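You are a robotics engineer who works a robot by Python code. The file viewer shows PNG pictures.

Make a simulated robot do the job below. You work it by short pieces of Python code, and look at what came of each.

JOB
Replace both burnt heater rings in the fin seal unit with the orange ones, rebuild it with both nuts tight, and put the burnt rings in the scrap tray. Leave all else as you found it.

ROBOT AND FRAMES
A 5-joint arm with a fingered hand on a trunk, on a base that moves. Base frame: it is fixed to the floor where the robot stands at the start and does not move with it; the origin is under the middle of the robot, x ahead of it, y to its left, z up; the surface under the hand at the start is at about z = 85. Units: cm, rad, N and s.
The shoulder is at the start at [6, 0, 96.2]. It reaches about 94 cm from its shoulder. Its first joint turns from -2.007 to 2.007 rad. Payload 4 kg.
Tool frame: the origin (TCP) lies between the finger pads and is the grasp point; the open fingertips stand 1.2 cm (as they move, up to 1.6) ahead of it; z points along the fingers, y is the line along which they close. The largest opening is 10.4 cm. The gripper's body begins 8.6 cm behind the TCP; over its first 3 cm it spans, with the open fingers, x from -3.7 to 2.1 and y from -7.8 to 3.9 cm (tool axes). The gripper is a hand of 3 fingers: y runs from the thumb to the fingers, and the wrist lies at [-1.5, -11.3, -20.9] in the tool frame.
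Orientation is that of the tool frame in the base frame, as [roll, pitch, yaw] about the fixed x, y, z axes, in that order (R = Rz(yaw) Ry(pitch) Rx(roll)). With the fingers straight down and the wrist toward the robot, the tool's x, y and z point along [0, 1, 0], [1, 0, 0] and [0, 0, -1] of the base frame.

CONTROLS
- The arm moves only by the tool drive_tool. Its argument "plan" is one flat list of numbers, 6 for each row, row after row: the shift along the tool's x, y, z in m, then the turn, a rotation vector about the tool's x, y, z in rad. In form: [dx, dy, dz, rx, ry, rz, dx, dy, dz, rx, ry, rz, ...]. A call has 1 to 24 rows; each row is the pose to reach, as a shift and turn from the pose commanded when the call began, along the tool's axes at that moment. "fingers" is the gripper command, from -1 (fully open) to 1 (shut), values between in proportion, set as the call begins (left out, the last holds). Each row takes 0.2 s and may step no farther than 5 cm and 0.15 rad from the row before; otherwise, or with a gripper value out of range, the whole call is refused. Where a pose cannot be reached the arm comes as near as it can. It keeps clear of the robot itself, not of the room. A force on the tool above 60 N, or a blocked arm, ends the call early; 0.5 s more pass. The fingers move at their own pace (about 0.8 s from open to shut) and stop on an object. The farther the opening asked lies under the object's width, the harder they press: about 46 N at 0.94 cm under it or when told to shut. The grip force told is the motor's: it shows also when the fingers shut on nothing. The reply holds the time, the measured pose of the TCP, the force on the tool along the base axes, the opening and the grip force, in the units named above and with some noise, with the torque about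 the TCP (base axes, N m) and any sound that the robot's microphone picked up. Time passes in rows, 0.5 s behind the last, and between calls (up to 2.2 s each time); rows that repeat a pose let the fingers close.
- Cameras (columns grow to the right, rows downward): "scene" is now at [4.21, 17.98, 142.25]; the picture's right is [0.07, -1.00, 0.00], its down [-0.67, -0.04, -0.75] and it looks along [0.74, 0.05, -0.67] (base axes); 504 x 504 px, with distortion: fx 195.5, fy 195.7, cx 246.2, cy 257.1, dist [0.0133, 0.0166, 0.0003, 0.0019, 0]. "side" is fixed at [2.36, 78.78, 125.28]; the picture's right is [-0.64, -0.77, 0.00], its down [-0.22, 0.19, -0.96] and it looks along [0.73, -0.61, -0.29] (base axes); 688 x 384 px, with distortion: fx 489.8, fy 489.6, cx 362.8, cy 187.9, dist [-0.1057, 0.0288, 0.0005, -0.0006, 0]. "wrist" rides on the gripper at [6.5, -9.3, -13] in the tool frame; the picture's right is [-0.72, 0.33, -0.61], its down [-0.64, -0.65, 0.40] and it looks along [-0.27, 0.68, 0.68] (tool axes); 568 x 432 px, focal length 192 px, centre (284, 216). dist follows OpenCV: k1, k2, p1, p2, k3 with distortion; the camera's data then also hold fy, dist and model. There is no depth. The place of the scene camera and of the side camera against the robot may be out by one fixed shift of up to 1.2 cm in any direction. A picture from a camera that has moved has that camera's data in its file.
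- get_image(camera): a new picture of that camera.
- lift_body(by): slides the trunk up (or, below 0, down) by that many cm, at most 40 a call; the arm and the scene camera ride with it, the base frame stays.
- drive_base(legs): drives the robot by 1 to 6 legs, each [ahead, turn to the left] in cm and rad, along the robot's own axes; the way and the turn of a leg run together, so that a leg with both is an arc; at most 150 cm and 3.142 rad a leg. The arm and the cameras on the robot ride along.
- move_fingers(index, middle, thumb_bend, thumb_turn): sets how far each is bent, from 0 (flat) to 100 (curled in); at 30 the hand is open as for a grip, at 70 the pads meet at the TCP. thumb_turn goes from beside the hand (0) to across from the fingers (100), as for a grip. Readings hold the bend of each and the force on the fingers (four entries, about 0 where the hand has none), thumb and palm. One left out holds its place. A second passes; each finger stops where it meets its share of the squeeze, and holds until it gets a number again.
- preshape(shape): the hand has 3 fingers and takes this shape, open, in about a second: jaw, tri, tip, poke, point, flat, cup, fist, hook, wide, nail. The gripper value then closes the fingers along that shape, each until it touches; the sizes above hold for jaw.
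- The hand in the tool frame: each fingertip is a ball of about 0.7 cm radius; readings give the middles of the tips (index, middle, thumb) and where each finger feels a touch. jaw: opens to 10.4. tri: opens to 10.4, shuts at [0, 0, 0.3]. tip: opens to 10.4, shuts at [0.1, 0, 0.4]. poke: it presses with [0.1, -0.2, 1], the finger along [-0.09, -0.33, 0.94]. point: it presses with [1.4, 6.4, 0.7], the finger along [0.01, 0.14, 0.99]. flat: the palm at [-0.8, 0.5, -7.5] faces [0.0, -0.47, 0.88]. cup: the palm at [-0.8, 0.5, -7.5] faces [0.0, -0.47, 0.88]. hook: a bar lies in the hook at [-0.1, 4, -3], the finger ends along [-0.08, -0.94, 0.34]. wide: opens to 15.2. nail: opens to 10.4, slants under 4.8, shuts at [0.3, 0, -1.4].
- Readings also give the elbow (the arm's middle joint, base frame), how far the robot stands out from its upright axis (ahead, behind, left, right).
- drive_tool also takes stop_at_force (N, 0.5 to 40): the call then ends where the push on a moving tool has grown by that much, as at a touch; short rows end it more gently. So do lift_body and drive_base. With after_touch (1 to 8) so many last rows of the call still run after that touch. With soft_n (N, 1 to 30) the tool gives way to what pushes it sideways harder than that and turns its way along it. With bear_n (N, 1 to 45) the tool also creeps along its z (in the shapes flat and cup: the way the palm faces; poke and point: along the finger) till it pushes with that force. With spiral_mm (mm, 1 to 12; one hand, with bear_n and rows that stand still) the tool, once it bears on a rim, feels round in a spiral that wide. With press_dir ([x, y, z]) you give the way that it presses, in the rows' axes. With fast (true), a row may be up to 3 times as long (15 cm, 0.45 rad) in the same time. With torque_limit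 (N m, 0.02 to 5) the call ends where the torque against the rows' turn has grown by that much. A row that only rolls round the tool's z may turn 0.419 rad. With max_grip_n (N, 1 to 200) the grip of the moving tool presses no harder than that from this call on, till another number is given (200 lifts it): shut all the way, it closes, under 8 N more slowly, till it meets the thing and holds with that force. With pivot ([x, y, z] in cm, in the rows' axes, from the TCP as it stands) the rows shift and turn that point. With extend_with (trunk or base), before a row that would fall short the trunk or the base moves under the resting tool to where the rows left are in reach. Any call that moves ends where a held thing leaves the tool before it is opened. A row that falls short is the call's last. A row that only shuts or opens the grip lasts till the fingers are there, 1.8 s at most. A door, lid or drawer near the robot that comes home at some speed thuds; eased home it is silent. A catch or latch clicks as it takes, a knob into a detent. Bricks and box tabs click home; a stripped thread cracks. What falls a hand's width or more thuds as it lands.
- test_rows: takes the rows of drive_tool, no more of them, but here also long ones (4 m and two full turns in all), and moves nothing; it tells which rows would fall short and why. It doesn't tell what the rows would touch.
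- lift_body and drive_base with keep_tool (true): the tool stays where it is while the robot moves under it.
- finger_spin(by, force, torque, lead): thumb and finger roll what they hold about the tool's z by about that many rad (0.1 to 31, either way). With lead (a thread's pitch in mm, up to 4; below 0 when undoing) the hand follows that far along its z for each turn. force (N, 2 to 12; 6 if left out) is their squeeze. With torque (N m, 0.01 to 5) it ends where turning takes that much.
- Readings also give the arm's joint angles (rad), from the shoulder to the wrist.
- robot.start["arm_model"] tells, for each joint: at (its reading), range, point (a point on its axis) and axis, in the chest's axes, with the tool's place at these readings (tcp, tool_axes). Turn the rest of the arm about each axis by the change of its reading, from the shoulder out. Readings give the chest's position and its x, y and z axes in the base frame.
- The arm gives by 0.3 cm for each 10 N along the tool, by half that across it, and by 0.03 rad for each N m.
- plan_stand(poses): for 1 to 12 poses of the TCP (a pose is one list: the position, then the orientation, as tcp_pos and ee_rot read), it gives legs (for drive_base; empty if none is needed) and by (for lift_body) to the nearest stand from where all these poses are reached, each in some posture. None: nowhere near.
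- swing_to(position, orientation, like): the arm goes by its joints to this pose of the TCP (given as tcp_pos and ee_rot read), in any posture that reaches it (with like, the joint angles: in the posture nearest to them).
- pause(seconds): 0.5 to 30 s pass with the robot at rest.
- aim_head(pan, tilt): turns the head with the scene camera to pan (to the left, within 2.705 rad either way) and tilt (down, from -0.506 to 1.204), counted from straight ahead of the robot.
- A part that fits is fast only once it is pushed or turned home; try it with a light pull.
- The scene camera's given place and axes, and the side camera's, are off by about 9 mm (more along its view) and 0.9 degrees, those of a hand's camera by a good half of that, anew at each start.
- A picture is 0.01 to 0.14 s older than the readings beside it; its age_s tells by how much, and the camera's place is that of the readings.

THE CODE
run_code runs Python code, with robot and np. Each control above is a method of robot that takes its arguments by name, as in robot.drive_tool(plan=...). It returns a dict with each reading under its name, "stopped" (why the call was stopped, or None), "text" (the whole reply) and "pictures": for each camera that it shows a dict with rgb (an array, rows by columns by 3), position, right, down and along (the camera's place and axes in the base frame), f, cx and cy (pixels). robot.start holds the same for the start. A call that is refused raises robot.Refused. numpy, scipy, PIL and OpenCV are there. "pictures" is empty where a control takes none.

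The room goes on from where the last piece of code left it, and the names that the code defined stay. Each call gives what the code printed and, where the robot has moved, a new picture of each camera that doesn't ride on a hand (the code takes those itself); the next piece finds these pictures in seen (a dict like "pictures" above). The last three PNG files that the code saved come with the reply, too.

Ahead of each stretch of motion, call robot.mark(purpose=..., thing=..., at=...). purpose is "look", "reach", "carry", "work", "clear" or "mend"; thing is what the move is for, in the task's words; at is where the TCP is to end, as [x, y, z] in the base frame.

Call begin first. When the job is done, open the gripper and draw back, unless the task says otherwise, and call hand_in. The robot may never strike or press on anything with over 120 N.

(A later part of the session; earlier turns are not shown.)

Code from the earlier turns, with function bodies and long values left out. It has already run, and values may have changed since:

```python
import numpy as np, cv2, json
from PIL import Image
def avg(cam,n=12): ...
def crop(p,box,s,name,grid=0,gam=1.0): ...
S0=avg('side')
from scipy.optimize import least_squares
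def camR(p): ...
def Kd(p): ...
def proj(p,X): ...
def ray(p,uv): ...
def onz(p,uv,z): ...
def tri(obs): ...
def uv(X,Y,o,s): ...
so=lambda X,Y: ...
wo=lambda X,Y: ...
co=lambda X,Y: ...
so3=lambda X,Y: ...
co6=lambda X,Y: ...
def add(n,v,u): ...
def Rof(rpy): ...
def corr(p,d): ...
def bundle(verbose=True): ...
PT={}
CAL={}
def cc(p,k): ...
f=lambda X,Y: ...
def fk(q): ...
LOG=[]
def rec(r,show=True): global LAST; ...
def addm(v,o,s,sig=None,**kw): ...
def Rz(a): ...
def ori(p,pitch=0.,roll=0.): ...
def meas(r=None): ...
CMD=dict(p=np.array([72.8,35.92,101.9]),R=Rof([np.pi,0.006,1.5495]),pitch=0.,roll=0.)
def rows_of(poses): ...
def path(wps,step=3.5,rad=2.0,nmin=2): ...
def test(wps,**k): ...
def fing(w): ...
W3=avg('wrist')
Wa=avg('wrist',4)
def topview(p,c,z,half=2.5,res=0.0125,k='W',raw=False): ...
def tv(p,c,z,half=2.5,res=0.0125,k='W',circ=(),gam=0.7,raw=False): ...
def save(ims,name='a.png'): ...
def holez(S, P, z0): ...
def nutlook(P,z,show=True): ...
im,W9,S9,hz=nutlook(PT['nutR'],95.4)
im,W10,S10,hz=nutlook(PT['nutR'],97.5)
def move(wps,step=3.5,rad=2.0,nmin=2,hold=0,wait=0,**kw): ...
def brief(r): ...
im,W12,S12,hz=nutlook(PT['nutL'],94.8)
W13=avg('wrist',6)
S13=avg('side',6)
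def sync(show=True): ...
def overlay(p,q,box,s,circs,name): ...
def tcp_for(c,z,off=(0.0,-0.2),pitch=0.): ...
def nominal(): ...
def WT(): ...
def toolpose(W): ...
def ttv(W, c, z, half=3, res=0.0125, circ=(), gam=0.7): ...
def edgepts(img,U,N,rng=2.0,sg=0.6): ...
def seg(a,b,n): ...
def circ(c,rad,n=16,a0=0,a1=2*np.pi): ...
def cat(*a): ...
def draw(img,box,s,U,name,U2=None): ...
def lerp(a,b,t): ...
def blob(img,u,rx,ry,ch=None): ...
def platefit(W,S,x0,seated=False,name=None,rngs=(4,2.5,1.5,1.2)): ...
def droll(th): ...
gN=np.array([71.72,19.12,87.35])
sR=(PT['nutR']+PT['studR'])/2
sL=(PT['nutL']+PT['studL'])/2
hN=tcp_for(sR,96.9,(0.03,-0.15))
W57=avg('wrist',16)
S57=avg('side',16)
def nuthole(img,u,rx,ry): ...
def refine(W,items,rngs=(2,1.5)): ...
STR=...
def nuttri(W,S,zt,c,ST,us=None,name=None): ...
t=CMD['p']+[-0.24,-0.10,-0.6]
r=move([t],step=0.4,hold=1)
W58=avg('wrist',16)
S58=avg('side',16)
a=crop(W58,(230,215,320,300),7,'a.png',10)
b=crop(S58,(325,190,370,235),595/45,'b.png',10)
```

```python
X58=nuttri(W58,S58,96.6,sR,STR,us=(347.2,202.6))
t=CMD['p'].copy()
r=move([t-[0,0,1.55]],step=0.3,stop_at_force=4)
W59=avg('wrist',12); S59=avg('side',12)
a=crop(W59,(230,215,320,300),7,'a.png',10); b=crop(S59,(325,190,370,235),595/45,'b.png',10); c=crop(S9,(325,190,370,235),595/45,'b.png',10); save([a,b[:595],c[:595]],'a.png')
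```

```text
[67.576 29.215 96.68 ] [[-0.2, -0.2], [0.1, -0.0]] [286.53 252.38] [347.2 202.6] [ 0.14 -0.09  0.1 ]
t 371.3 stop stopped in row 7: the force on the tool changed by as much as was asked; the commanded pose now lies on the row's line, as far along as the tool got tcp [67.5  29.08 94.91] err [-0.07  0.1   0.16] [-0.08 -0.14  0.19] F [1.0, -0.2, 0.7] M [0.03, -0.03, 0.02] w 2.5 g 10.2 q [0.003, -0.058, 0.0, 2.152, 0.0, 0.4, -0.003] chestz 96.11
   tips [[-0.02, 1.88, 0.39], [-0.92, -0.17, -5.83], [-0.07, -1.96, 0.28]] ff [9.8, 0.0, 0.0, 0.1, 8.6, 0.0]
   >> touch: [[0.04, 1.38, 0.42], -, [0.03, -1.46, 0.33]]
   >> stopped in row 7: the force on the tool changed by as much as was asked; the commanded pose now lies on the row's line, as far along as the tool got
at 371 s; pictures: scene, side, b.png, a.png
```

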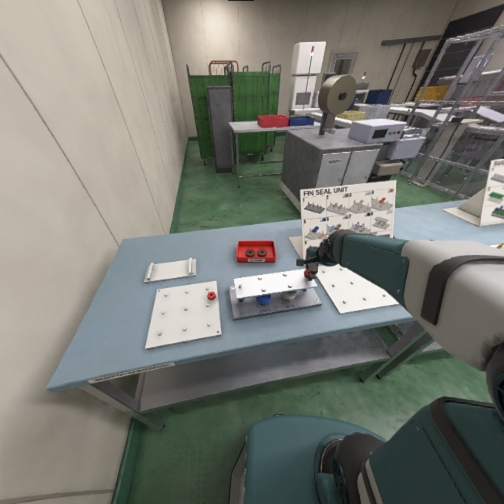

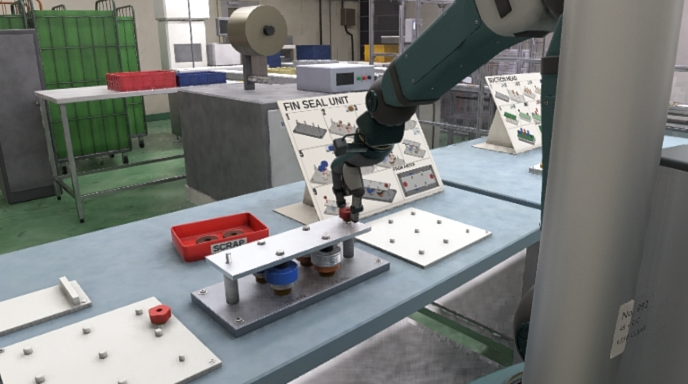

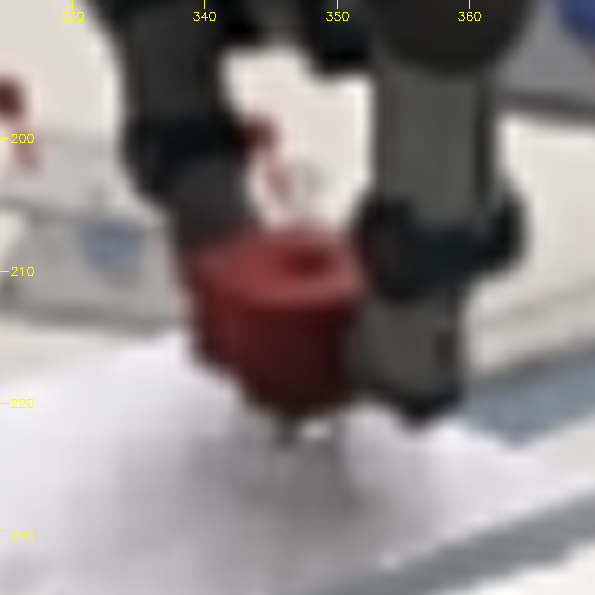

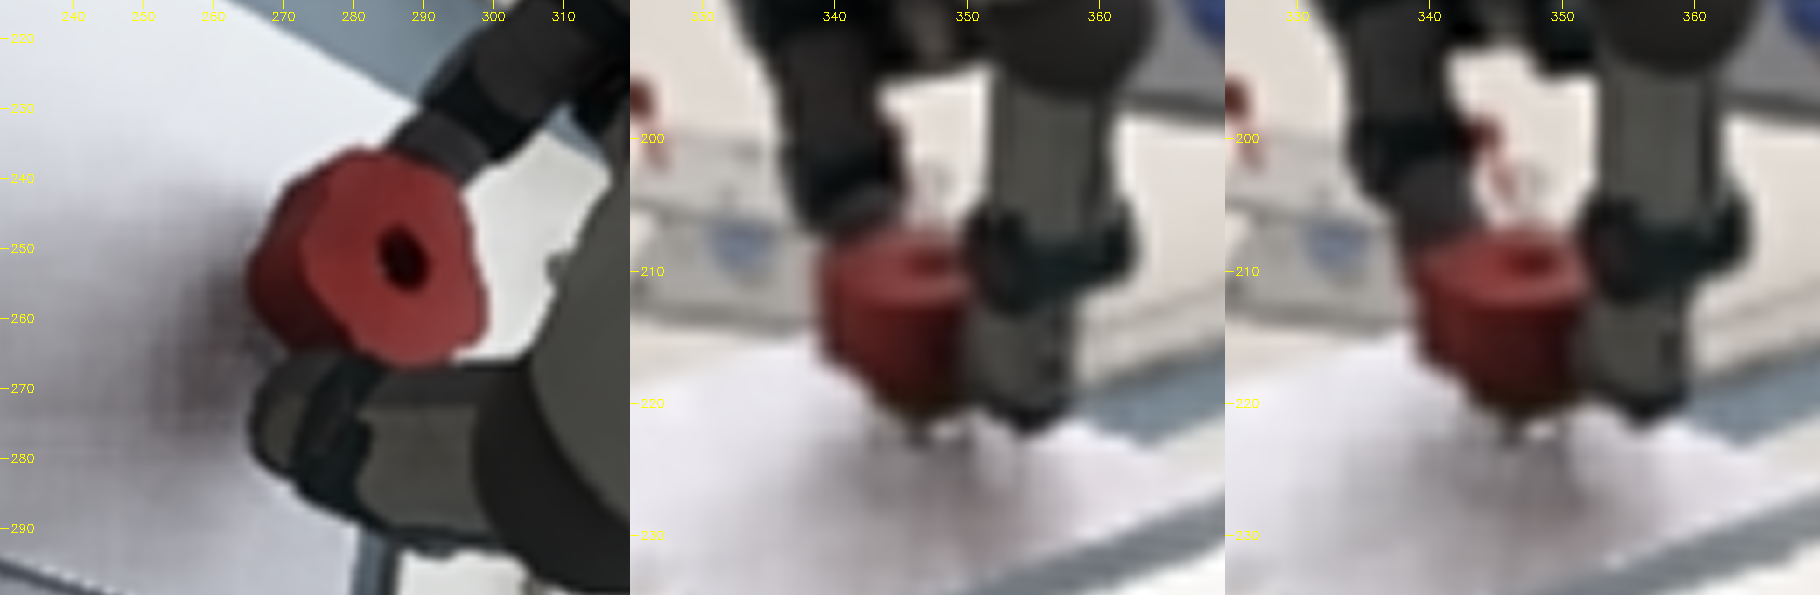

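```python
sync()
robot.mark(purpose='work',thing='right nut',at=[67.6,29.0,94.6])
r=rec(robot.finger_spin(by=6.6,force=8),False); brief(r)
im1,W60,S60,hz=nutlook(PT['nutR'],95.15); save([im1])
```

```text
sync [67.55 28.97 94.91] d [-0.02 -0.02  0.16] [0.   0.   0.01]
t 391.8 stop None tcp [67.54 29.04 94.9 ] err [-0.01  0.07 -0.01] [-0.19 -0.06  0.19] F [1.1, 0.1, 1.1] M [-0.01, 0.02, -0.02] w 3.15 g 0.1 q [0.003, -0.059, 0.0, 2.154, 0.0, 0.401, -0.003] chestz 96.11
   tips [[0.78, 2.22, 0.32], [-0.95, -0.28, -5.2], [-0.83, -2.33, 0.34]] ff [0.0, 0.0, 0.0, 0.0, 0.1, 0.1]
   >> fingers rolled: 6.597
   >> strokes: 10
nut top (np.float64(95.225), np.float64(0.07))
at 392 s; pictures: scene, side, b.png, a.png
```

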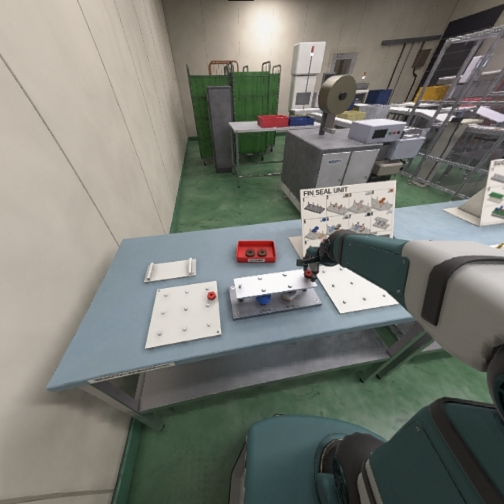

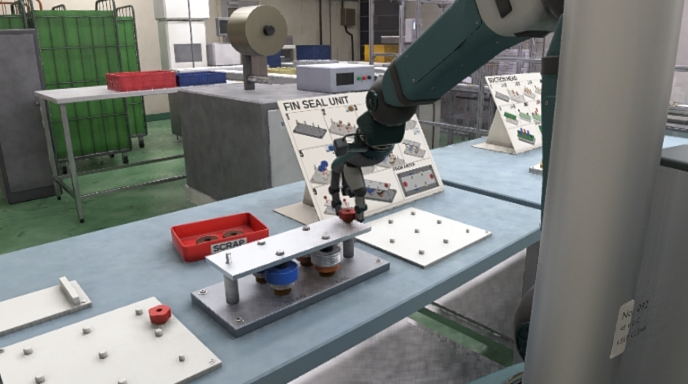

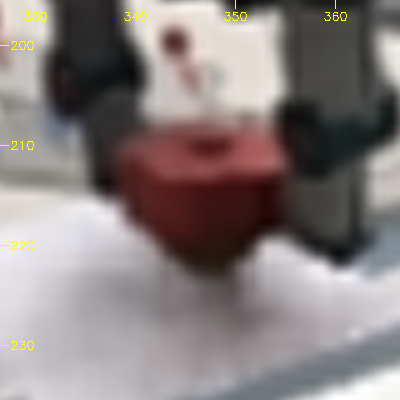

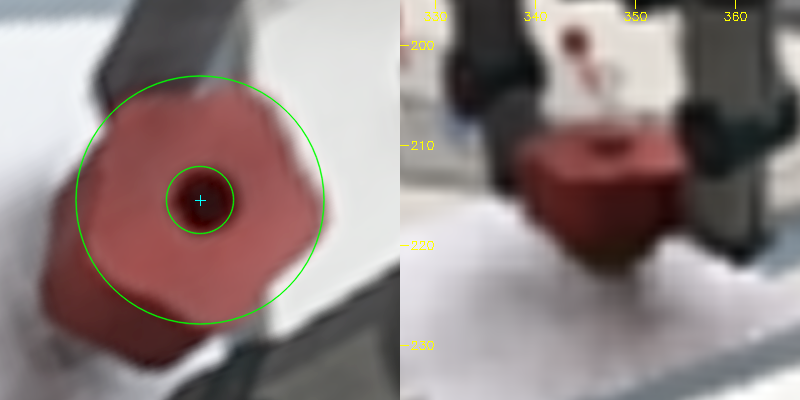

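```python
r=move([[67.7,29.02,94.62]],nmin=1,step=5)
r=rec(robot.finger_spin(by=7.5,force=8),False); brief(r)
im1,W61,S61,hz=nutlook(PT['nutR'],95.0); save([im1])
```

```text
t 392.7 stop None tcp [67.7  29.04 94.52] err [ 0.    0.02 -0.1 ] [-0.07 -0.08  0.12] F [-0.2, -0.9, 0.0] M [0.03, -0.01, -0.02] w 3.51 g 0.1 q [0.003, -0.049, 0.0, 2.152, 0.0, 0.391, -0.003] chestz 96.11
   tips [[0.04, 2.42, 0.46], [-0.85, -0.42, -4.68], [-0.03, -2.49, 0.34]] ff [0.0, 0.0, 0.0, 0.0, 0.0, 0.1]
t 419.3 stop None tcp [67.65 29.07 94.55] err [-0.05  0.05 -0.07] [-0.07 -0.08  0.12] F [-1.0, -0.3, 0.0] M [-0.03, 0.02, -0.03] w 3.03 g 0.0 q [0.002, -0.049, 0.0, 2.154, 0.0, 0.391, -0.003] chestz 96.11
   tips [[0.77, 2.26, 0.37], [-0.82, -0.4, -5.08], [-0.86, -2.4, 0.3]] ff [0.0, 0.1, 0.1, 0.0, 0.0, 0.1]
   >> mean force: [0.1, 0.01, 0.18]
   >> fingers rolled: 7.487
   >> strokes: 12
nut top (np.float64(95.005), np.float64(-0.06))
at 419 s; pictures: scene, side, b.png, a.png
```

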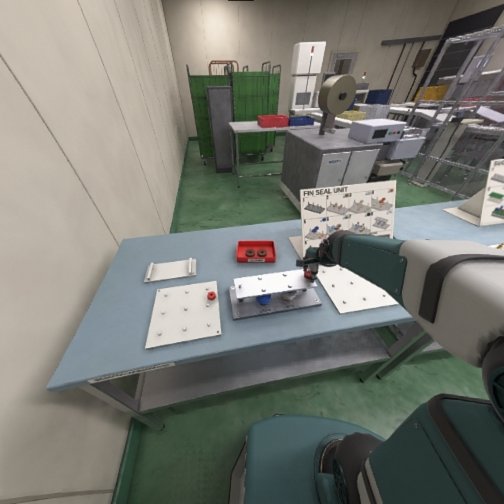

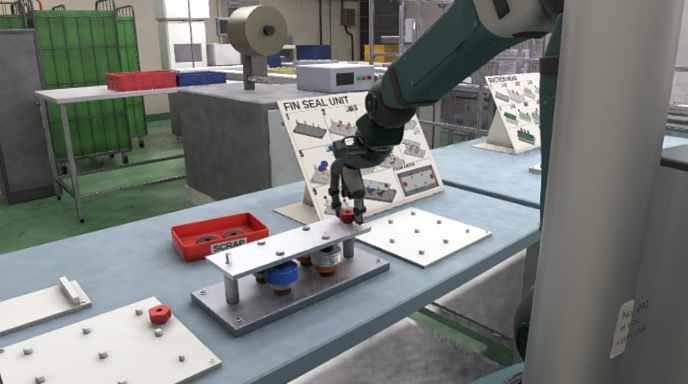

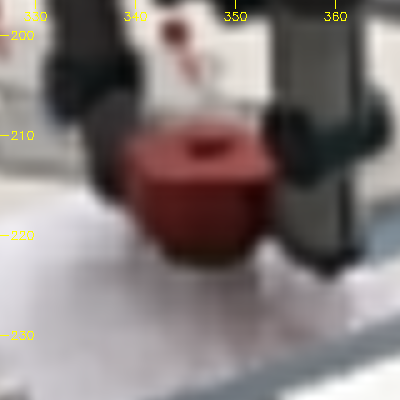

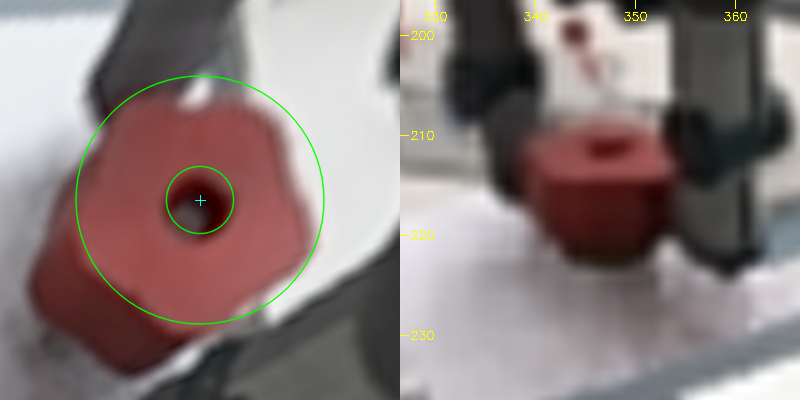

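```python
robot.mark(purpose='work',thing='right nut',at=[67.7,29.02,94.62])
r=rec(robot.finger_spin(by=7.5,force=12),False); brief(r)
im,W,S,h=nutlook(PT['nutR'],94.9)
save([im],'a.png')
```

```text
t 442.1 stop it turns too hard, or the strokes slip, at about 0.34 N m tcp [67.66 29.09 94.55] err [-0.04  0.07 -0.07] [-0.07 -0.08  0.12] F [0.2, 0.1, 0.4] M [0.01, 0.03, -0.01] w 3.64 g 0.0 q [0.002, -0.049, 0.0, 2.154, 0.0, 0.391, -0.003] chestz 96.11
   tips [[0.04, 2.35, 0.33], [-0.92, -0.4, -5.1], [0.07, -2.59, 0.3]] ff [0.0, 0.0, 0.0, 0.0, 0.0, 0.0]
   >> mean force: [-1.81, 0.17, -0.15]
   >> fingers rolled: 6.091
   >> strokes: 10
   >> stopped: it turns too hard, or the strokes slip, at about 0.34 N m
nut top (np.float64(94.885), np.float64(0.06))
at 442 s; pictures: scene, side, b.png, a.png
```

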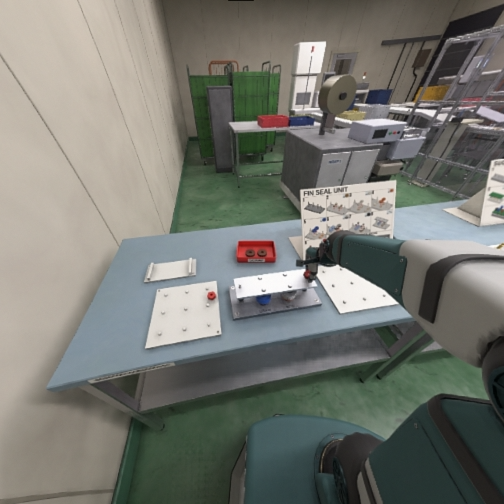

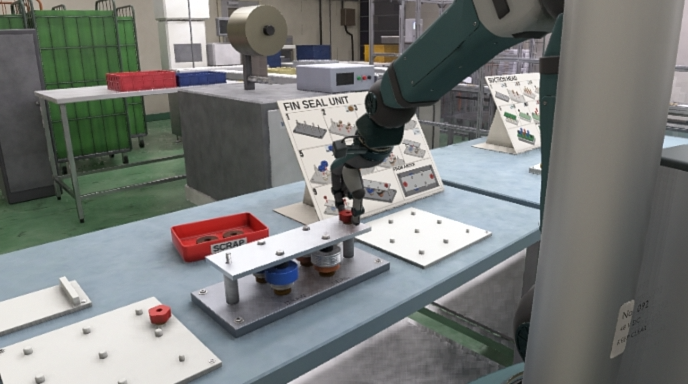

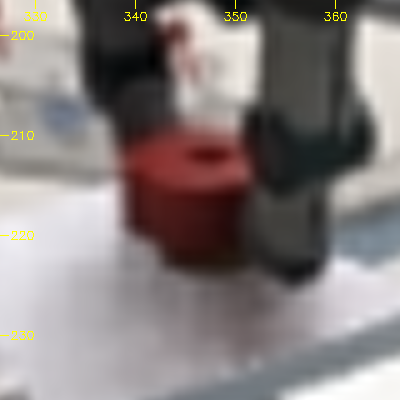

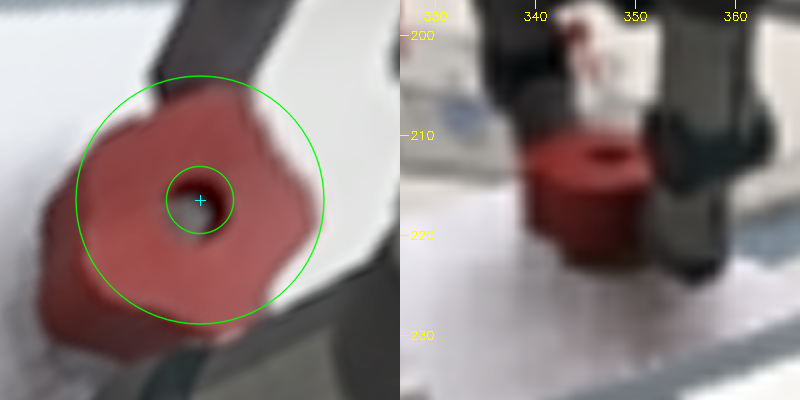

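```python
Wt1,St1=W,S
P=PT['nutR']
print(holez(S0,P,94.9), [holez(avg('side',10),P,94.9) for i in range(3)])
ims=[tv(w,P,94.88,circ=(0.42,1.55)) for w in (Wa,W3,Wt1)]
save(ims,'a.png')
St1=avg('side',16)
b=[crop(s,(325,200,365,232),12,'b.png',10) for s in (S0,St1)]
save(b,'b.png')
for l in LOG:
    if 'fingers rolled' in l.get('text',''): print(l['t'],l['stopped'],[x for x in l['text'].split('\n') if x.startswith(('fingers rolled','strokes'))])
```

```text
(np.float64(94.88), np.float64(0.06)) [(np.float64(94.885), np.float64(0.07)), (np.float64(94.885), np.float64(0.07)), (np.float64(94.885), np.float64(0.08))]
15.8 the wrist has no room to roll ['fingers rolled: 0.0', 'strokes: 0']
22.8 None ['fingers rolled: -1.239', 'strokes: 3']
25.6 the wrist has no room to roll ['fingers rolled: 0.0', 'strokes: 0']
44.2 None ['fingers rolled: -4.974', 'strokes: 9']
71.0 None ['fingers rolled: -6.597', 'strokes: 12']
96.8 None ['fingers rolled: -6.58', 'strokes: 11']
132.8 None ['fingers rolled: -6.65', 'strokes: 12']
158.3 None ['fingers rolled: -6.562', 'strokes: 11']
183.0 None ['fingers rolled: -6.615', 'strokes: 11']
391.8 None ['fingers rolled: 6.597', 'strokes: 10']
419.3 None ['fingers rolled: 7.487', 'strokes: 12']
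442.1 it turns too hard, or the strokes slip, at about 0.34 N m ['fingers rolled: 6.091', 'strokes: 10']
at 442 s; pictures: a.png, b.png
```

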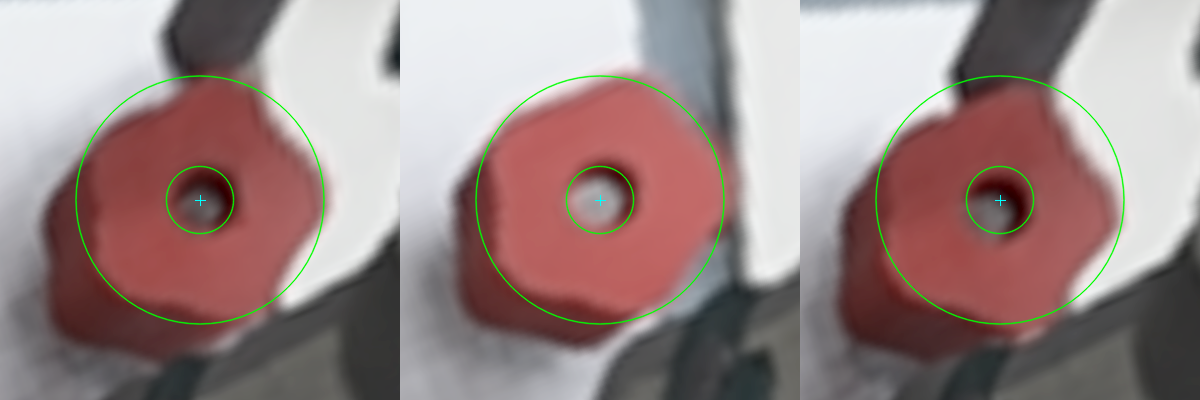

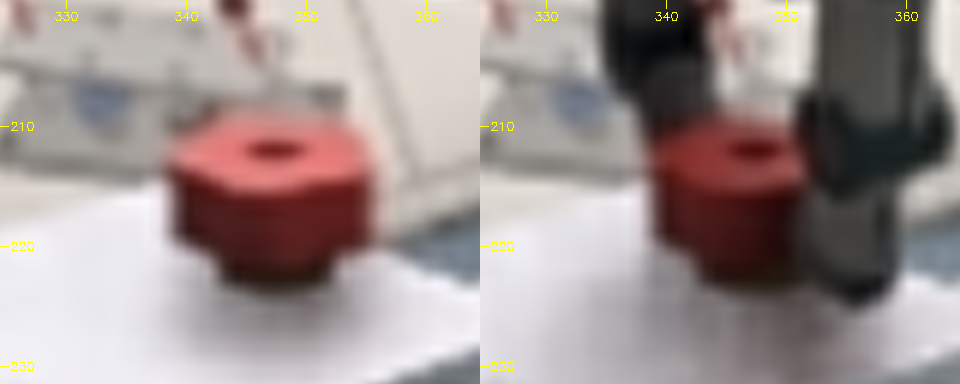

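```python
robot.mark(purpose='reach',thing='left nut',at=[68.65,63.1,87.35])
r=move([[67.7,29.02,98.3],[67.9,56.0,98.3],[68.65,63.1,95.5],[68.65,63.1,90.0]],step=3.5,fingers=fing(4.2))
W=avg('wrist',6); S=avg('side',6)
p,R=meas(r)
ztop=87.35+0.45
zt=p[2]-ztop
print('nut top in tool z',zt)
save([ttv(W,(0,0),zt,3,0.0125,(0.42,1.55))],'a.png')
Image.fromarray(W['rgb'].astype(np.uint8)).save('c.png')
```

```text
t 446.0 stop None tcp [68.56 63.01 90.2 ] err [-0.09 -0.09  0.2 ] [-0.04  0.08 -0.15] F [0.6, -0.8, -0.5] M [0.0, -0.02, 0.01] w 4.22 g 0.1 q [-0.682, 0.229, 0.0, 1.957, 0.0, 0.314, 0.002] chestz 96.11
   tips [[0.03, 2.87, 0.32], [-0.92, -0.41, -4.75], [-0.15, -2.89, 0.29]] ff [0.0, 0.1, 0.0, 0.1, 0.0, 0.0]
nut top in tool z 2.4000000000000057
at 446 s; pictures: scene, side, a.png, c.png
```

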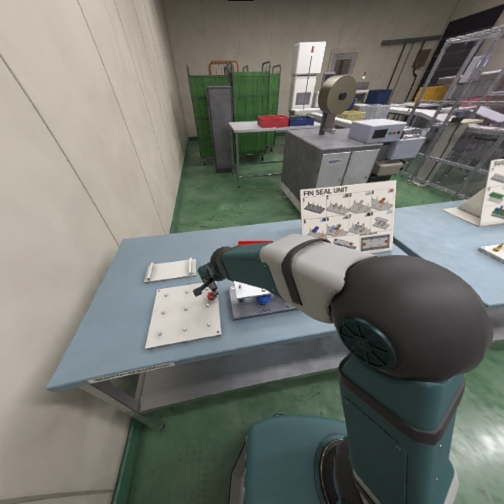

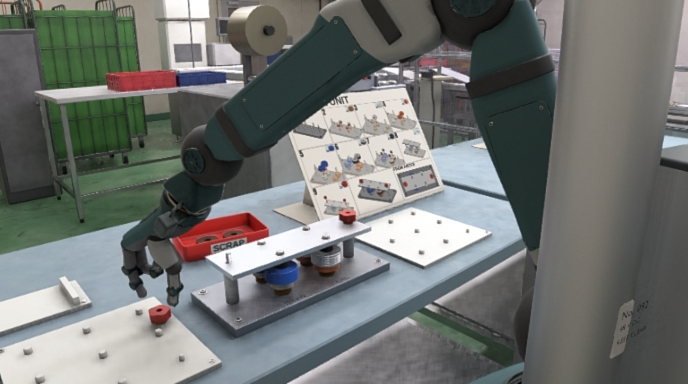

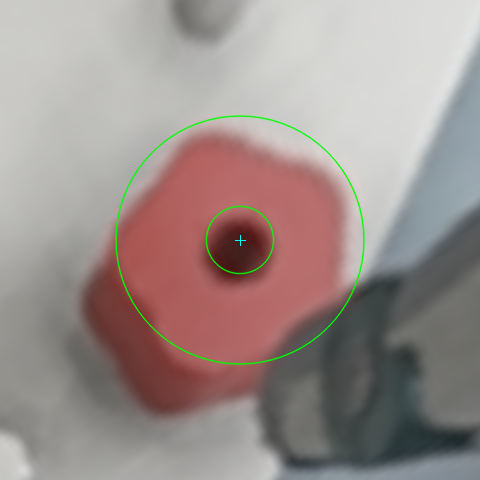

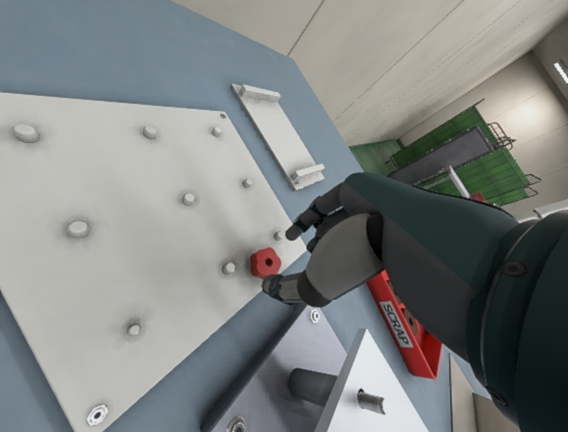

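```python
r=move([[68.65,63.1,87.35]],step=1.0,stop_at_force=6)
if r['stopped']: sync()
p=CMD['p'].copy()
r=move([p],nmin=1,step=5,fingers=1,max_grip_n=10)
W=avg('wrist',6); S=avg('side',6)
u=proj(cc(S,'S'),[68.58,63.01,87.5])[0].astype(int)
save([ttv(W,(0,0),-0.45,3,0.0125,(0.42,1.55)),crop(S,(u[0]-24,u[1]-24,u[0]+24,u[1]+24),10,'b.png',10)],'a.png')
```

```text
t 447.6 stop None tcp [68.77 63.13 87.44] err [0.12 0.03 0.09] [ 0.    0.24 -0.15] F [0.8, 0.2, -0.3] M [-0.02, -0.01, 0.0] w 4.22 g 0.0 q [-0.682, 0.272, 0.0, 1.984, 0.0, 0.243, 0.002] chestz 96.11
   tips [[0.03, 2.87, 0.32], [-0.92, -0.41, -4.75], [-0.15, -2.89, 0.29]] ff [0.0, 0.1, 0.1, 0.0, 0.0, 0.1]
t 449.7 stop None tcp [68.65 63.13 87.34] err [ 0.    0.03 -0.01] [ 0.06  0.14 -0.15] F [-0.1, 0.0, 1.0] M [0.03, -0.02, 0.0] w 2.74 g 10.0 q [-0.684, 0.271, 0.0, 1.988, 0.0, 0.239, 0.003] chestz 96.12
   tips [[0.12, 1.92, 0.49], [-0.95, -0.35, -5.63], [0.01, -1.91, 0.35]] ff [8.5, 0.0, 0.1, 0.0, 8.2, 0.1]
   >> mean force: [-0.03, 0.14, 0.04]
   >> touch: [[0.05, 1.6, 0.44], -, [0.0, -1.39, 0.26]]
at 450 s; pictures: scene, side, b.png, a.png
```

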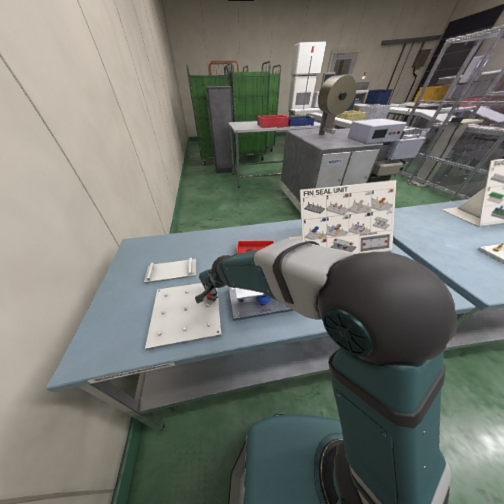

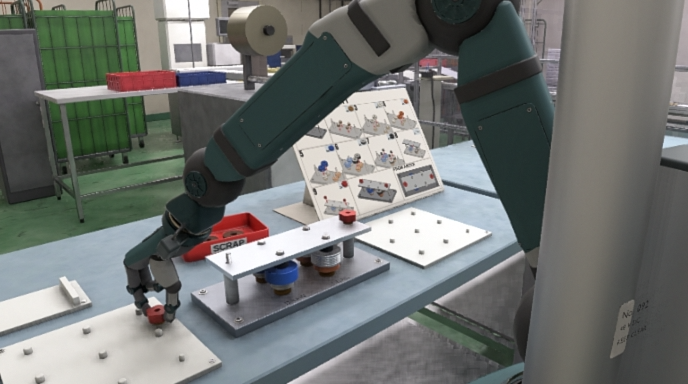

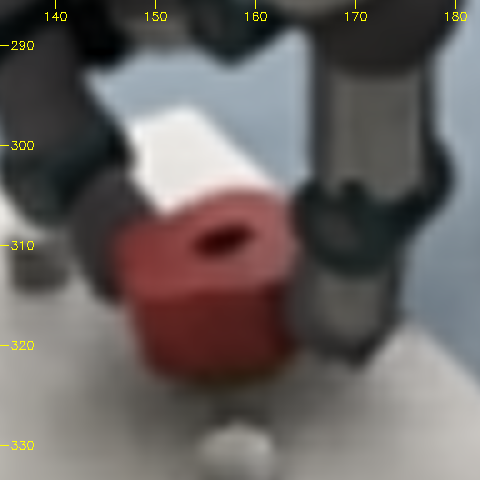

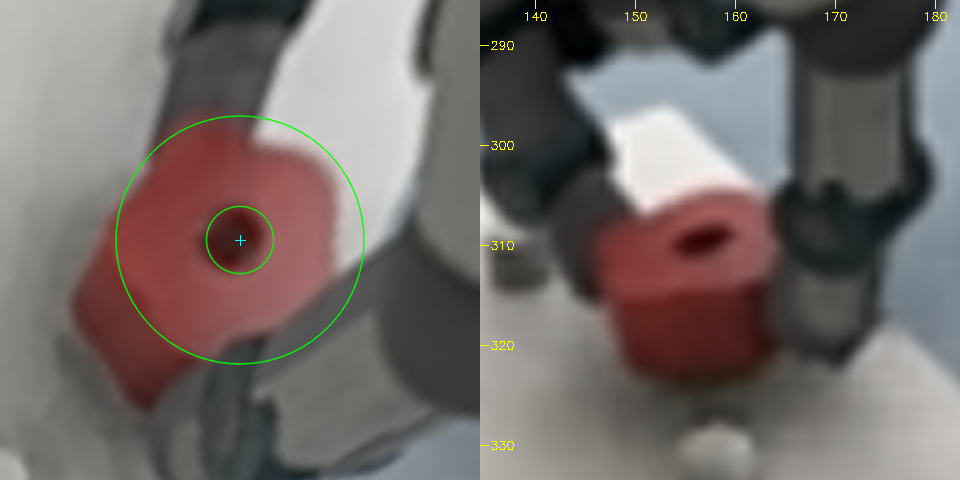

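```python
Wg,Sg=avg('wrist',12),avg('side',16)
names=[k for k,v in globals().items() if isinstance(v,dict) and 'rgb' in v]
print(names)
sn=[k for k in names if np.asarray(globals()[k]['rgb']).shape[:2]==(384,688)]
print(sn)
ims=[]
for k in sn[-14:]:
    b=crop(globals()[k],(138,296,178,332),6,'b.png'); cv2.putText(b,k,(5,15),0,0.5,(255,255,0),1); ims.append(b)
while len(ims)%5: ims.append(ims[0]*0)
Image.fromarray(np.vstack([np.hstack(ims[i:i+5]) for i in range(0,len(ims),5)])).save('a.png')
```

```text
['sd', 'sc', 'S0', 'C0', 'W0', 'Cc', 'Sc', 'Wc', 'W1', 'C1', 'W2', 'C2', 'S2', 'W', 'W3', 'S3', 'Wa', 'W4', 'S4', 'W5', 'W6', 'S6', 'W7', 'S7', 'W8', 'S8', 'W9', 'S9', 'W10', 'S10', 'W11', 'S11', 'W12', 'S12', 'S', 'W13', 'S13', 'W14', 'W15', 'S15', 'Wp0', 'Wp1', 'Sp1', 'Wp2', 'Sp2', 'W16', 'S16', 'Wp3', 'S17', 'W18', 'S18', 'W19', 'C19', 'W20', 'S20', 'Wq', 'W21', 'S21', 'W22', 'S22', 'W23', 'W24', 'S24', 'W25', 'W26', 'S26', 'W27', 'W28', 'S28', 'W29', 'W30', 'S30', 'W31', 'S31', 'W32', 'S32', 'W33', 'S33', 'W34', 'S34', 'W35', 'S35', 'W36', 'W37', 'S37', 'W38', 'S38', 'W39', 'S39', 'W40', 'S40', 'W41', 'S41', 'W42', 'S42', 'W43', 'S43', 'W44', 'S44', 'W45', 'S45', 'W46', 'S46', 'W47', 'S47', 'W48', 'S48', 'W49', 'S49', 'W50', 'S50', 'W51', 'W52', 'S52', 'W53', 'S53', 'W54', 'S54', 'W55', 'S55', 'W56', 'S56', 'W57', 'S57', 'W58', 'S58', 'W59', 'S59', 'W60', 'S60', 'W61', 'S61', 'Wt1', 'St1', 'Wg', 'Sg']
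['sd', 'S0', 'Sc', 'S2', 'S3', 'S4', 'S6', 'S7', 'S8', 'S9', 'S10', 'S11', 'S12', 'S', 'S13', 'S15', 'Sp1', 'Sp2', 'S16', 'S17', 'S18', 'S20', 'S21', 'S22', 'S24', 'S26', 'S28', 'S30', 'S31', 'S32', 'S33', 'S34', 'S35', 'S37', 'S38', 'S39', 'S40', 'S41', 'S42', 'S43', 'S44', 'S45', 'S46', 'S47', 'S48', 'S49', 'S50', 'S52', 'S53', 'S54', 'S55', 'S56', 'S57', 'S58', 'S59', 'S60', 'S61', 'St1', 'Sg']
at 450 s; pictures: b.png, a.png
```

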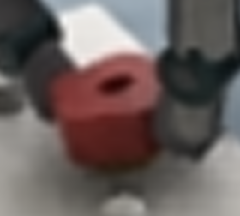

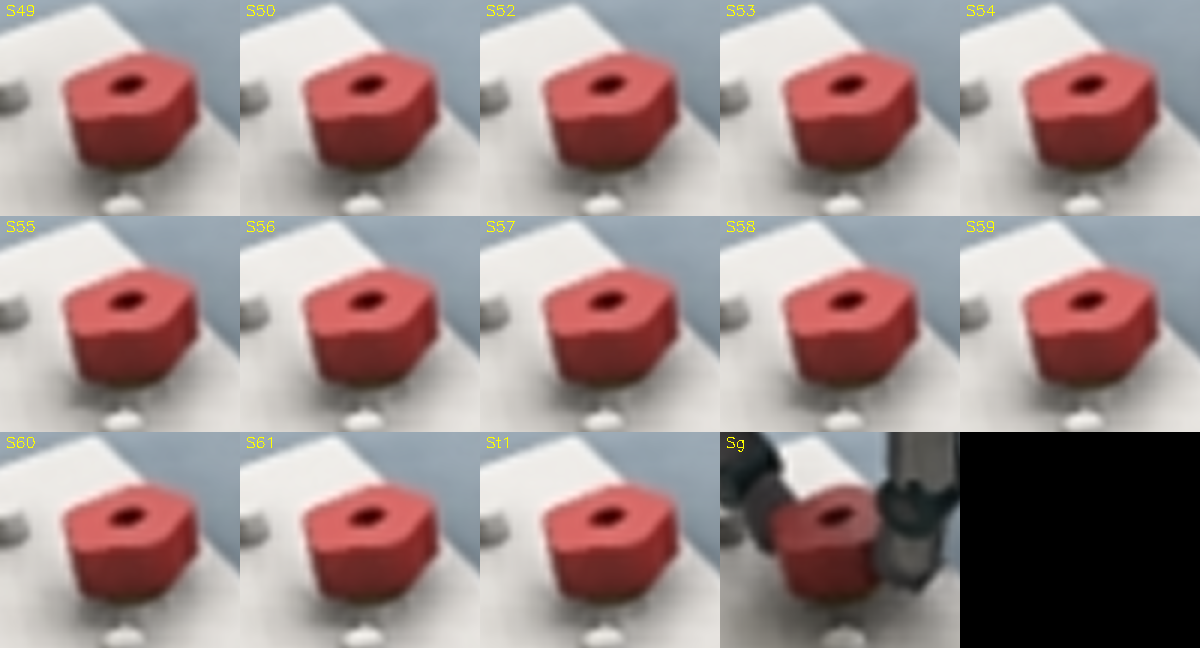

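```python
def holefit(im,u,rx=4,ry=2.6,s=8):
    a=cv2.resize(np.asarray(im,np.float32)[...,0],None,fx=s,fy=s,interpolation=cv2.INTER_CUBIC)
    u=np.array(u,float)
    for it in range(6):
        cx,cy=(u+0.5)*s-0.5; ys,xs=np.mgrid[int(cy-ry*s):int(cy+ry*s)+1,int(cx-rx*s):int(cx+rx*s)+1]
        w=a[ys,xs]; th=(np.percentile(w,65)+w.min())/2; w=np.clip(th-w,0,None)
        m=np.array([(w*xs).sum(),(w*ys).sum()])/w.sum(); u=(m+0.5)/s-0.5
    d=np.c_[xs.ravel()-m[0],ys.ravel()-m[1]]; C=(d*w.ravel()[:,None]).T@d/w.sum()
    ev_,V=np.linalg.eigh(C); return u.round(2),(np.sqrt(ev_)/s).round(3),round(np.degrees(np.arctan(V[1,1]/V[0,1])),1)
u0=holefit(St1['rgb'],(158.7,309.5)); u1=holefit(Sg['rgb'],(156.8,309.4)); print(u0,u1)
d=u1[0]-u0[0]
a=crop(St1,(140,298,176,330),14,'b.png',gam=0.7)
Msh=np.float32([[1,0,-d[0]],[0,1,-d[1]]])
b=crop(cv2.warpAffine(Sg['rgb'].astype(np.float32),Msh,(688,384),flags=cv2.INTER_CUBIC),(140,298,176,330),14,'b.png',gam=0.6)
red=(a[...,0].astype(int)-a[...,1]>22).astype(np.uint8)
cn,_=cv2.findContours(red,cv2.RETR_LIST,cv2.CHAIN_APPROX_NONE)
top=((a[...,0]>185)&(red>0)).astype(np.uint8); ct,_=cv2.findContours(top,cv2.RETR_LIST,cv2.CHAIN_APPROX_NONE)
b2=b.copy(); cv2.drawContours(b2,cn,-1,(0,255,0),1); cv2.drawContours(b2,ct,-1,(0,255,255),1)
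save([a,b,b2],'a.png')
```

```text
(array([158.88, 309.68]), array([0.523, 1.058]), np.float64(-12.7)) (array([156.85, 309.66]), array([0.498, 1.091]), np.float64(-17.3))
at 450 s; pictures: b.png, a.png
```

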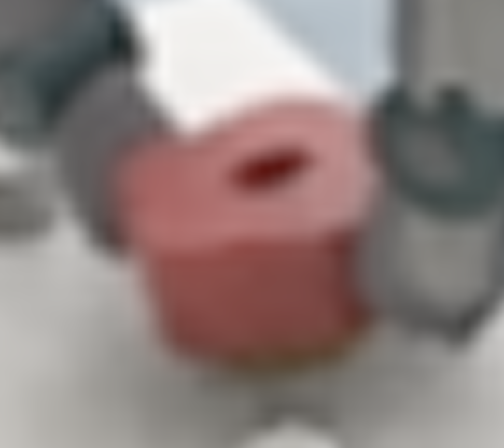

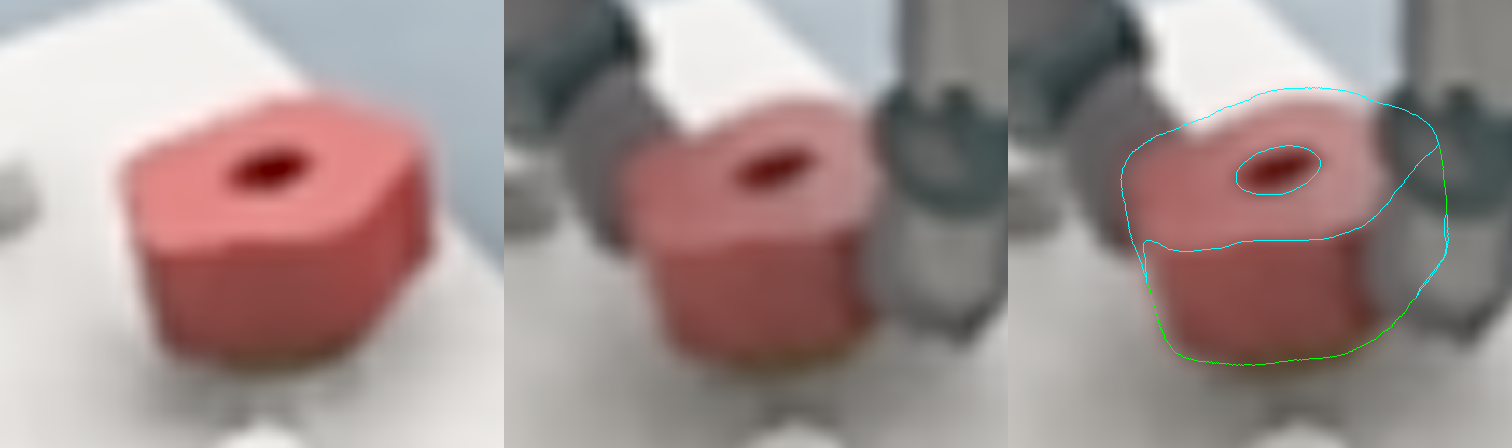

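```python
hv=tcp_for(sL,96.9,(0.04,0.0)); print(hv)
hv=hv+np.array([-0.1,-0.05,0])
robot.mark(purpose='carry',thing='left nut',at=[float(hv[0]),float(hv[1]),94.9])
r=move([[68.65,63.1,88.2],[68.65,63.1,94.0],[67.9,59.5,97.3],[hv[0],hv[1],97.3],hv],step=2.5)
W62=avg('wrist',10); S62=avg('side',12)
a=[crop(s,(208,228,252,272),10,'b.png',10,gam=0.8) for s in (S13,S62,St1)]
save(a,'a.png')
save([ttv(W13,(0,0),-0.45,3,0.0125,(0.42,1.55)),ttv(W62,(0,0),-0.45,3,0.0125,(0.42,1.55))],'b.png')
Image.fromarray(np.hstack([W13['rgb'],W62['rgb']]).astype(np.uint8)).save('c.png')
```

```text
[66.15364463 52.64652329 96.9       ]
t 452.0 stop None tcp [66.09 52.52 96.81] err [ 0.04 -0.08 -0.09] [ 0.07 -0.19 -0.11] F [0.2, 0.7, -0.3] M [-0.02, -0.02, -0.02] w 2.74 g 10.0 q [-0.513, -0.052, 0.0, 2.087, 0.0, 0.457, 0.0] chestz 96.11
   tips [[0.12, 1.92, 0.49], [-0.87, -0.18, -5.83], [0.01, -1.91, 0.35]] ff [8.1, 0.1, 0.0, 0.0, 8.1, 0.1]
   >> touch: [[0.09, 1.63, 0.4], -, [-0.02, -1.42, 0.29]]
at 452 s; pictures: scene, side, a.png, b.png, c.png
```

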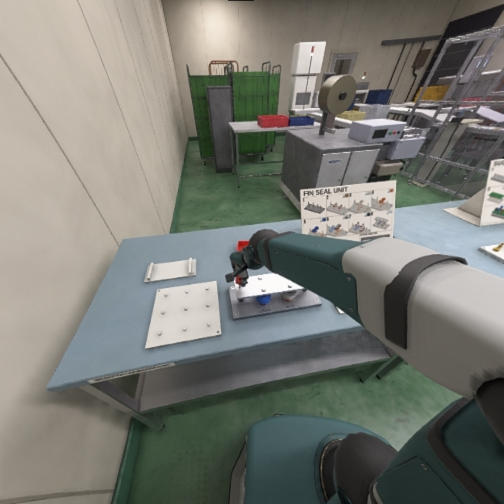

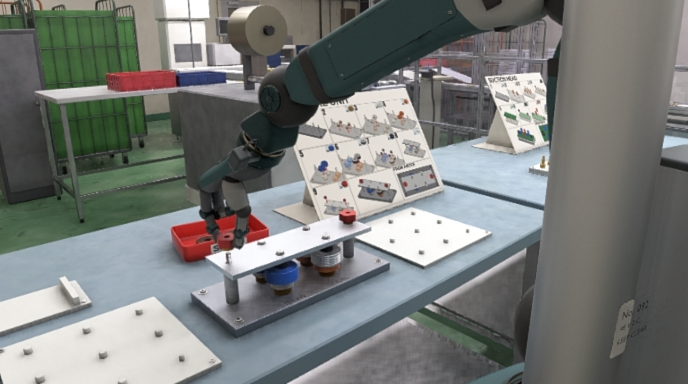

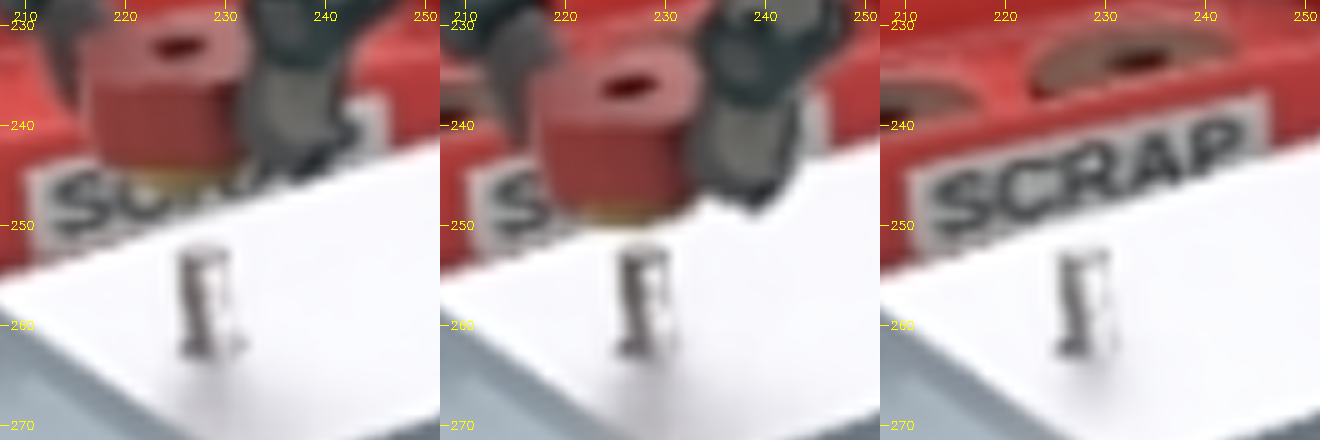

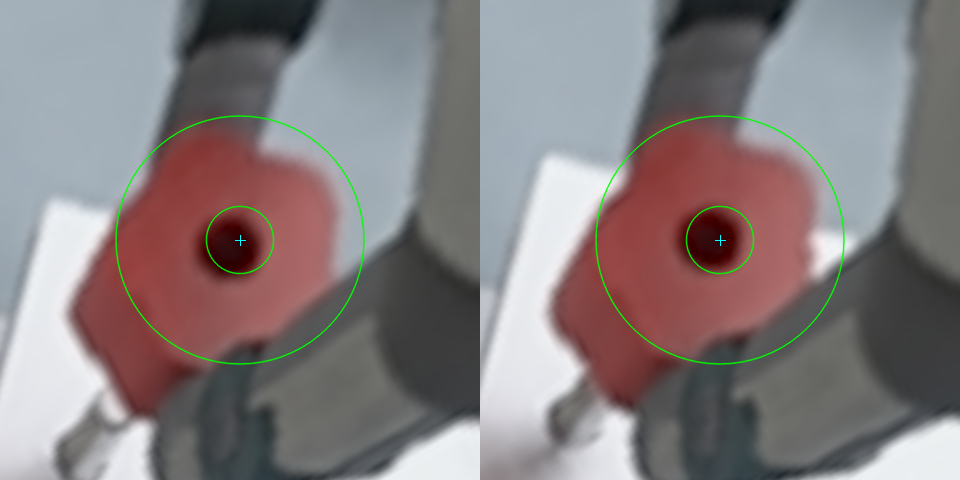

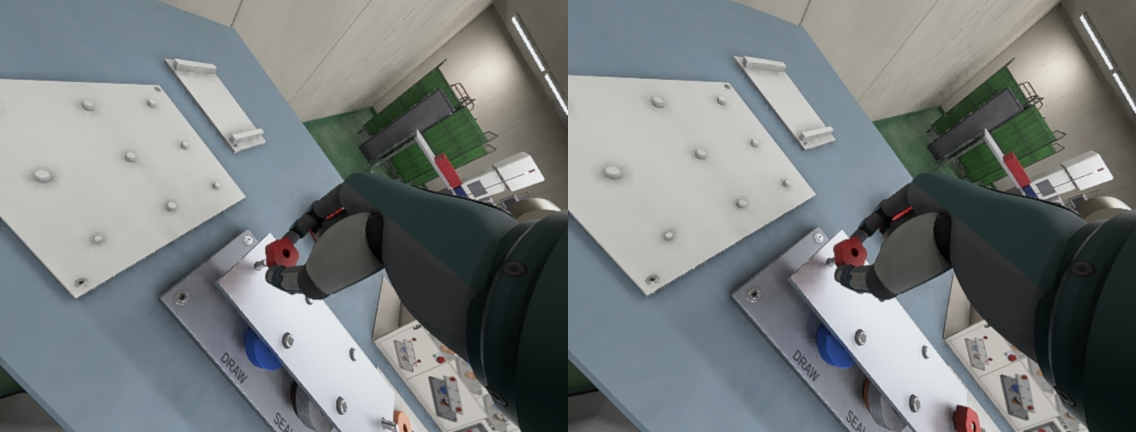

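```python
FE=['l22','l21','l20','l12','l11','l10','l02','l01','l00','sFL','sBL','shLF','shLB','shRF','lFR','lBR','bFL','railRFR','railLFL','kFL']
def patch(W,q,X,half=1.3,res=0.04):
    n=int(2*half/res); g=(np.arange(n)-n/2+0.5)*res
    P=np.stack([X[0]+g[:,None]+0*g[None,:],X[1]+g[None,:]+0*g[:,None],np.full((n,n),X[2])],-1)
    U=proj(q,P.reshape(-1,3)).reshape(n,n,2).astype(np.float32)
    return cv2.remap(np.asarray(W['rgb'],np.float32).mean(2),U[...,0],U[...,1],cv2.INTER_CUBIC)
def relcam(W,Wr,fe=FE,show=False):
    qr=cc(Wr,'W'); x=np.zeros(6)
    for it in range(3):
        q=corr(W,CAL['W']+x); Xs=[];Us=[];nm=[]
        for k in fe:
            X=np.array(PT[k]); u=proj(q,X)[0]
            if not(12<u[0]<556 and 12<u[1]<420): continue
            a=patch(Wr,qr,X,0.9); b=patch(W,q,X,1.5)
            m=cv2.matchTemplate(b,a,cv2.TM_CCOEFF_NORMED); i,j=np.unravel_index(m.argmax(),m.shape)
            if m.max()<0.8 or min(i,j)==0 or max(i,j)==m.shape[0]-1: continue
            di=0.5*(m[i-1,j]-m[i+1,j])/(m[i-1,j]-2*m[i,j]+m[i+1,j]); dj=0.5*(m[i,j-1]-m[i,j+1])/(m[i,j-1]-2*m[i,j]+m[i,j+1])
            c=(m.shape[0]-1)/2; d=np.array([i+di-c,j+dj-c,0])*0.04
            Xs.append(X); Us.append(proj(q,X+d)[0]); nm.append(k)
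        Xs=np.array(Xs);Us=np.array(Us)
        s=least_squares(lambda x:np.r_[(proj(corr(W,CAL['W']+x),Xs)-Us).ravel()/0.2,x/np.r_[[0.15]*3,[0.004]*3]],x,loss='cauchy',x_scale='jac'); x=s.x
    e=proj(corr(W,CAL['W']+x),Xs)-Us
    if show: print(len(nm),'rms',np.sqrt((e**2).mean()).round(2),x.round(3))
    return corr(W,CAL['W']+x)
def nutL(W,S,zt,us0=None):
    q=relcam(W,W12,show=True); Sq=cc(S,'S'); c=PT['nutL']
    uw=nuthole(W['rgb'],proj(q,[c[0],c[1],zt])[0],6.5,6.5)
    us=holefit(S['rgb'],proj(Sq,[c[0],c[1],zt])[0] if us0 is None else us0,3.6,2.4)[0]
    X,e=tri([(q,uw),(Sq,us)]); print('hole',X.round(3),np.round(e,2).tolist(),uw.round(2),us); return X
X12=nutL(W12,S12,94.8); X13=nutL(W13,S13,97.9,(225.6,232.2)); X62=nutL(W62,S62,97.2,(226.5,236))
save([crop(s,(208,228,252,272),10,'b.png',10,gam=0.8) for s in (S12,S13,S62)],'a.png')
```

```text
19 rms 0.0 [-0.002 -0.    -0.    -0.    -0.     0.   ]
hole [66.388 52.635 94.767] [[0.1, 0.3], [-0.2, -0.0]] [284.34 252.51] [227.43 250.18]
18 rms 0.16 [ 0.024 -0.045 -0.018 -0.    -0.002  0.002]
hole [66.209 52.746 97.69 ] [[0.1, 0.3], [-0.2, -0.0]] [285.87 253.04] [225.42 232.3 ]
19 rms 0.54 [-0.09   0.033  0.006 -0.002 -0.002  0.001]
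hole [66.154 52.669 97.067] [[0.0, 0.3], [-0.2, -0.0]] [286.27 252.06] [226.44 236.26]
at 452 s; pictures: b.png, a.png
```

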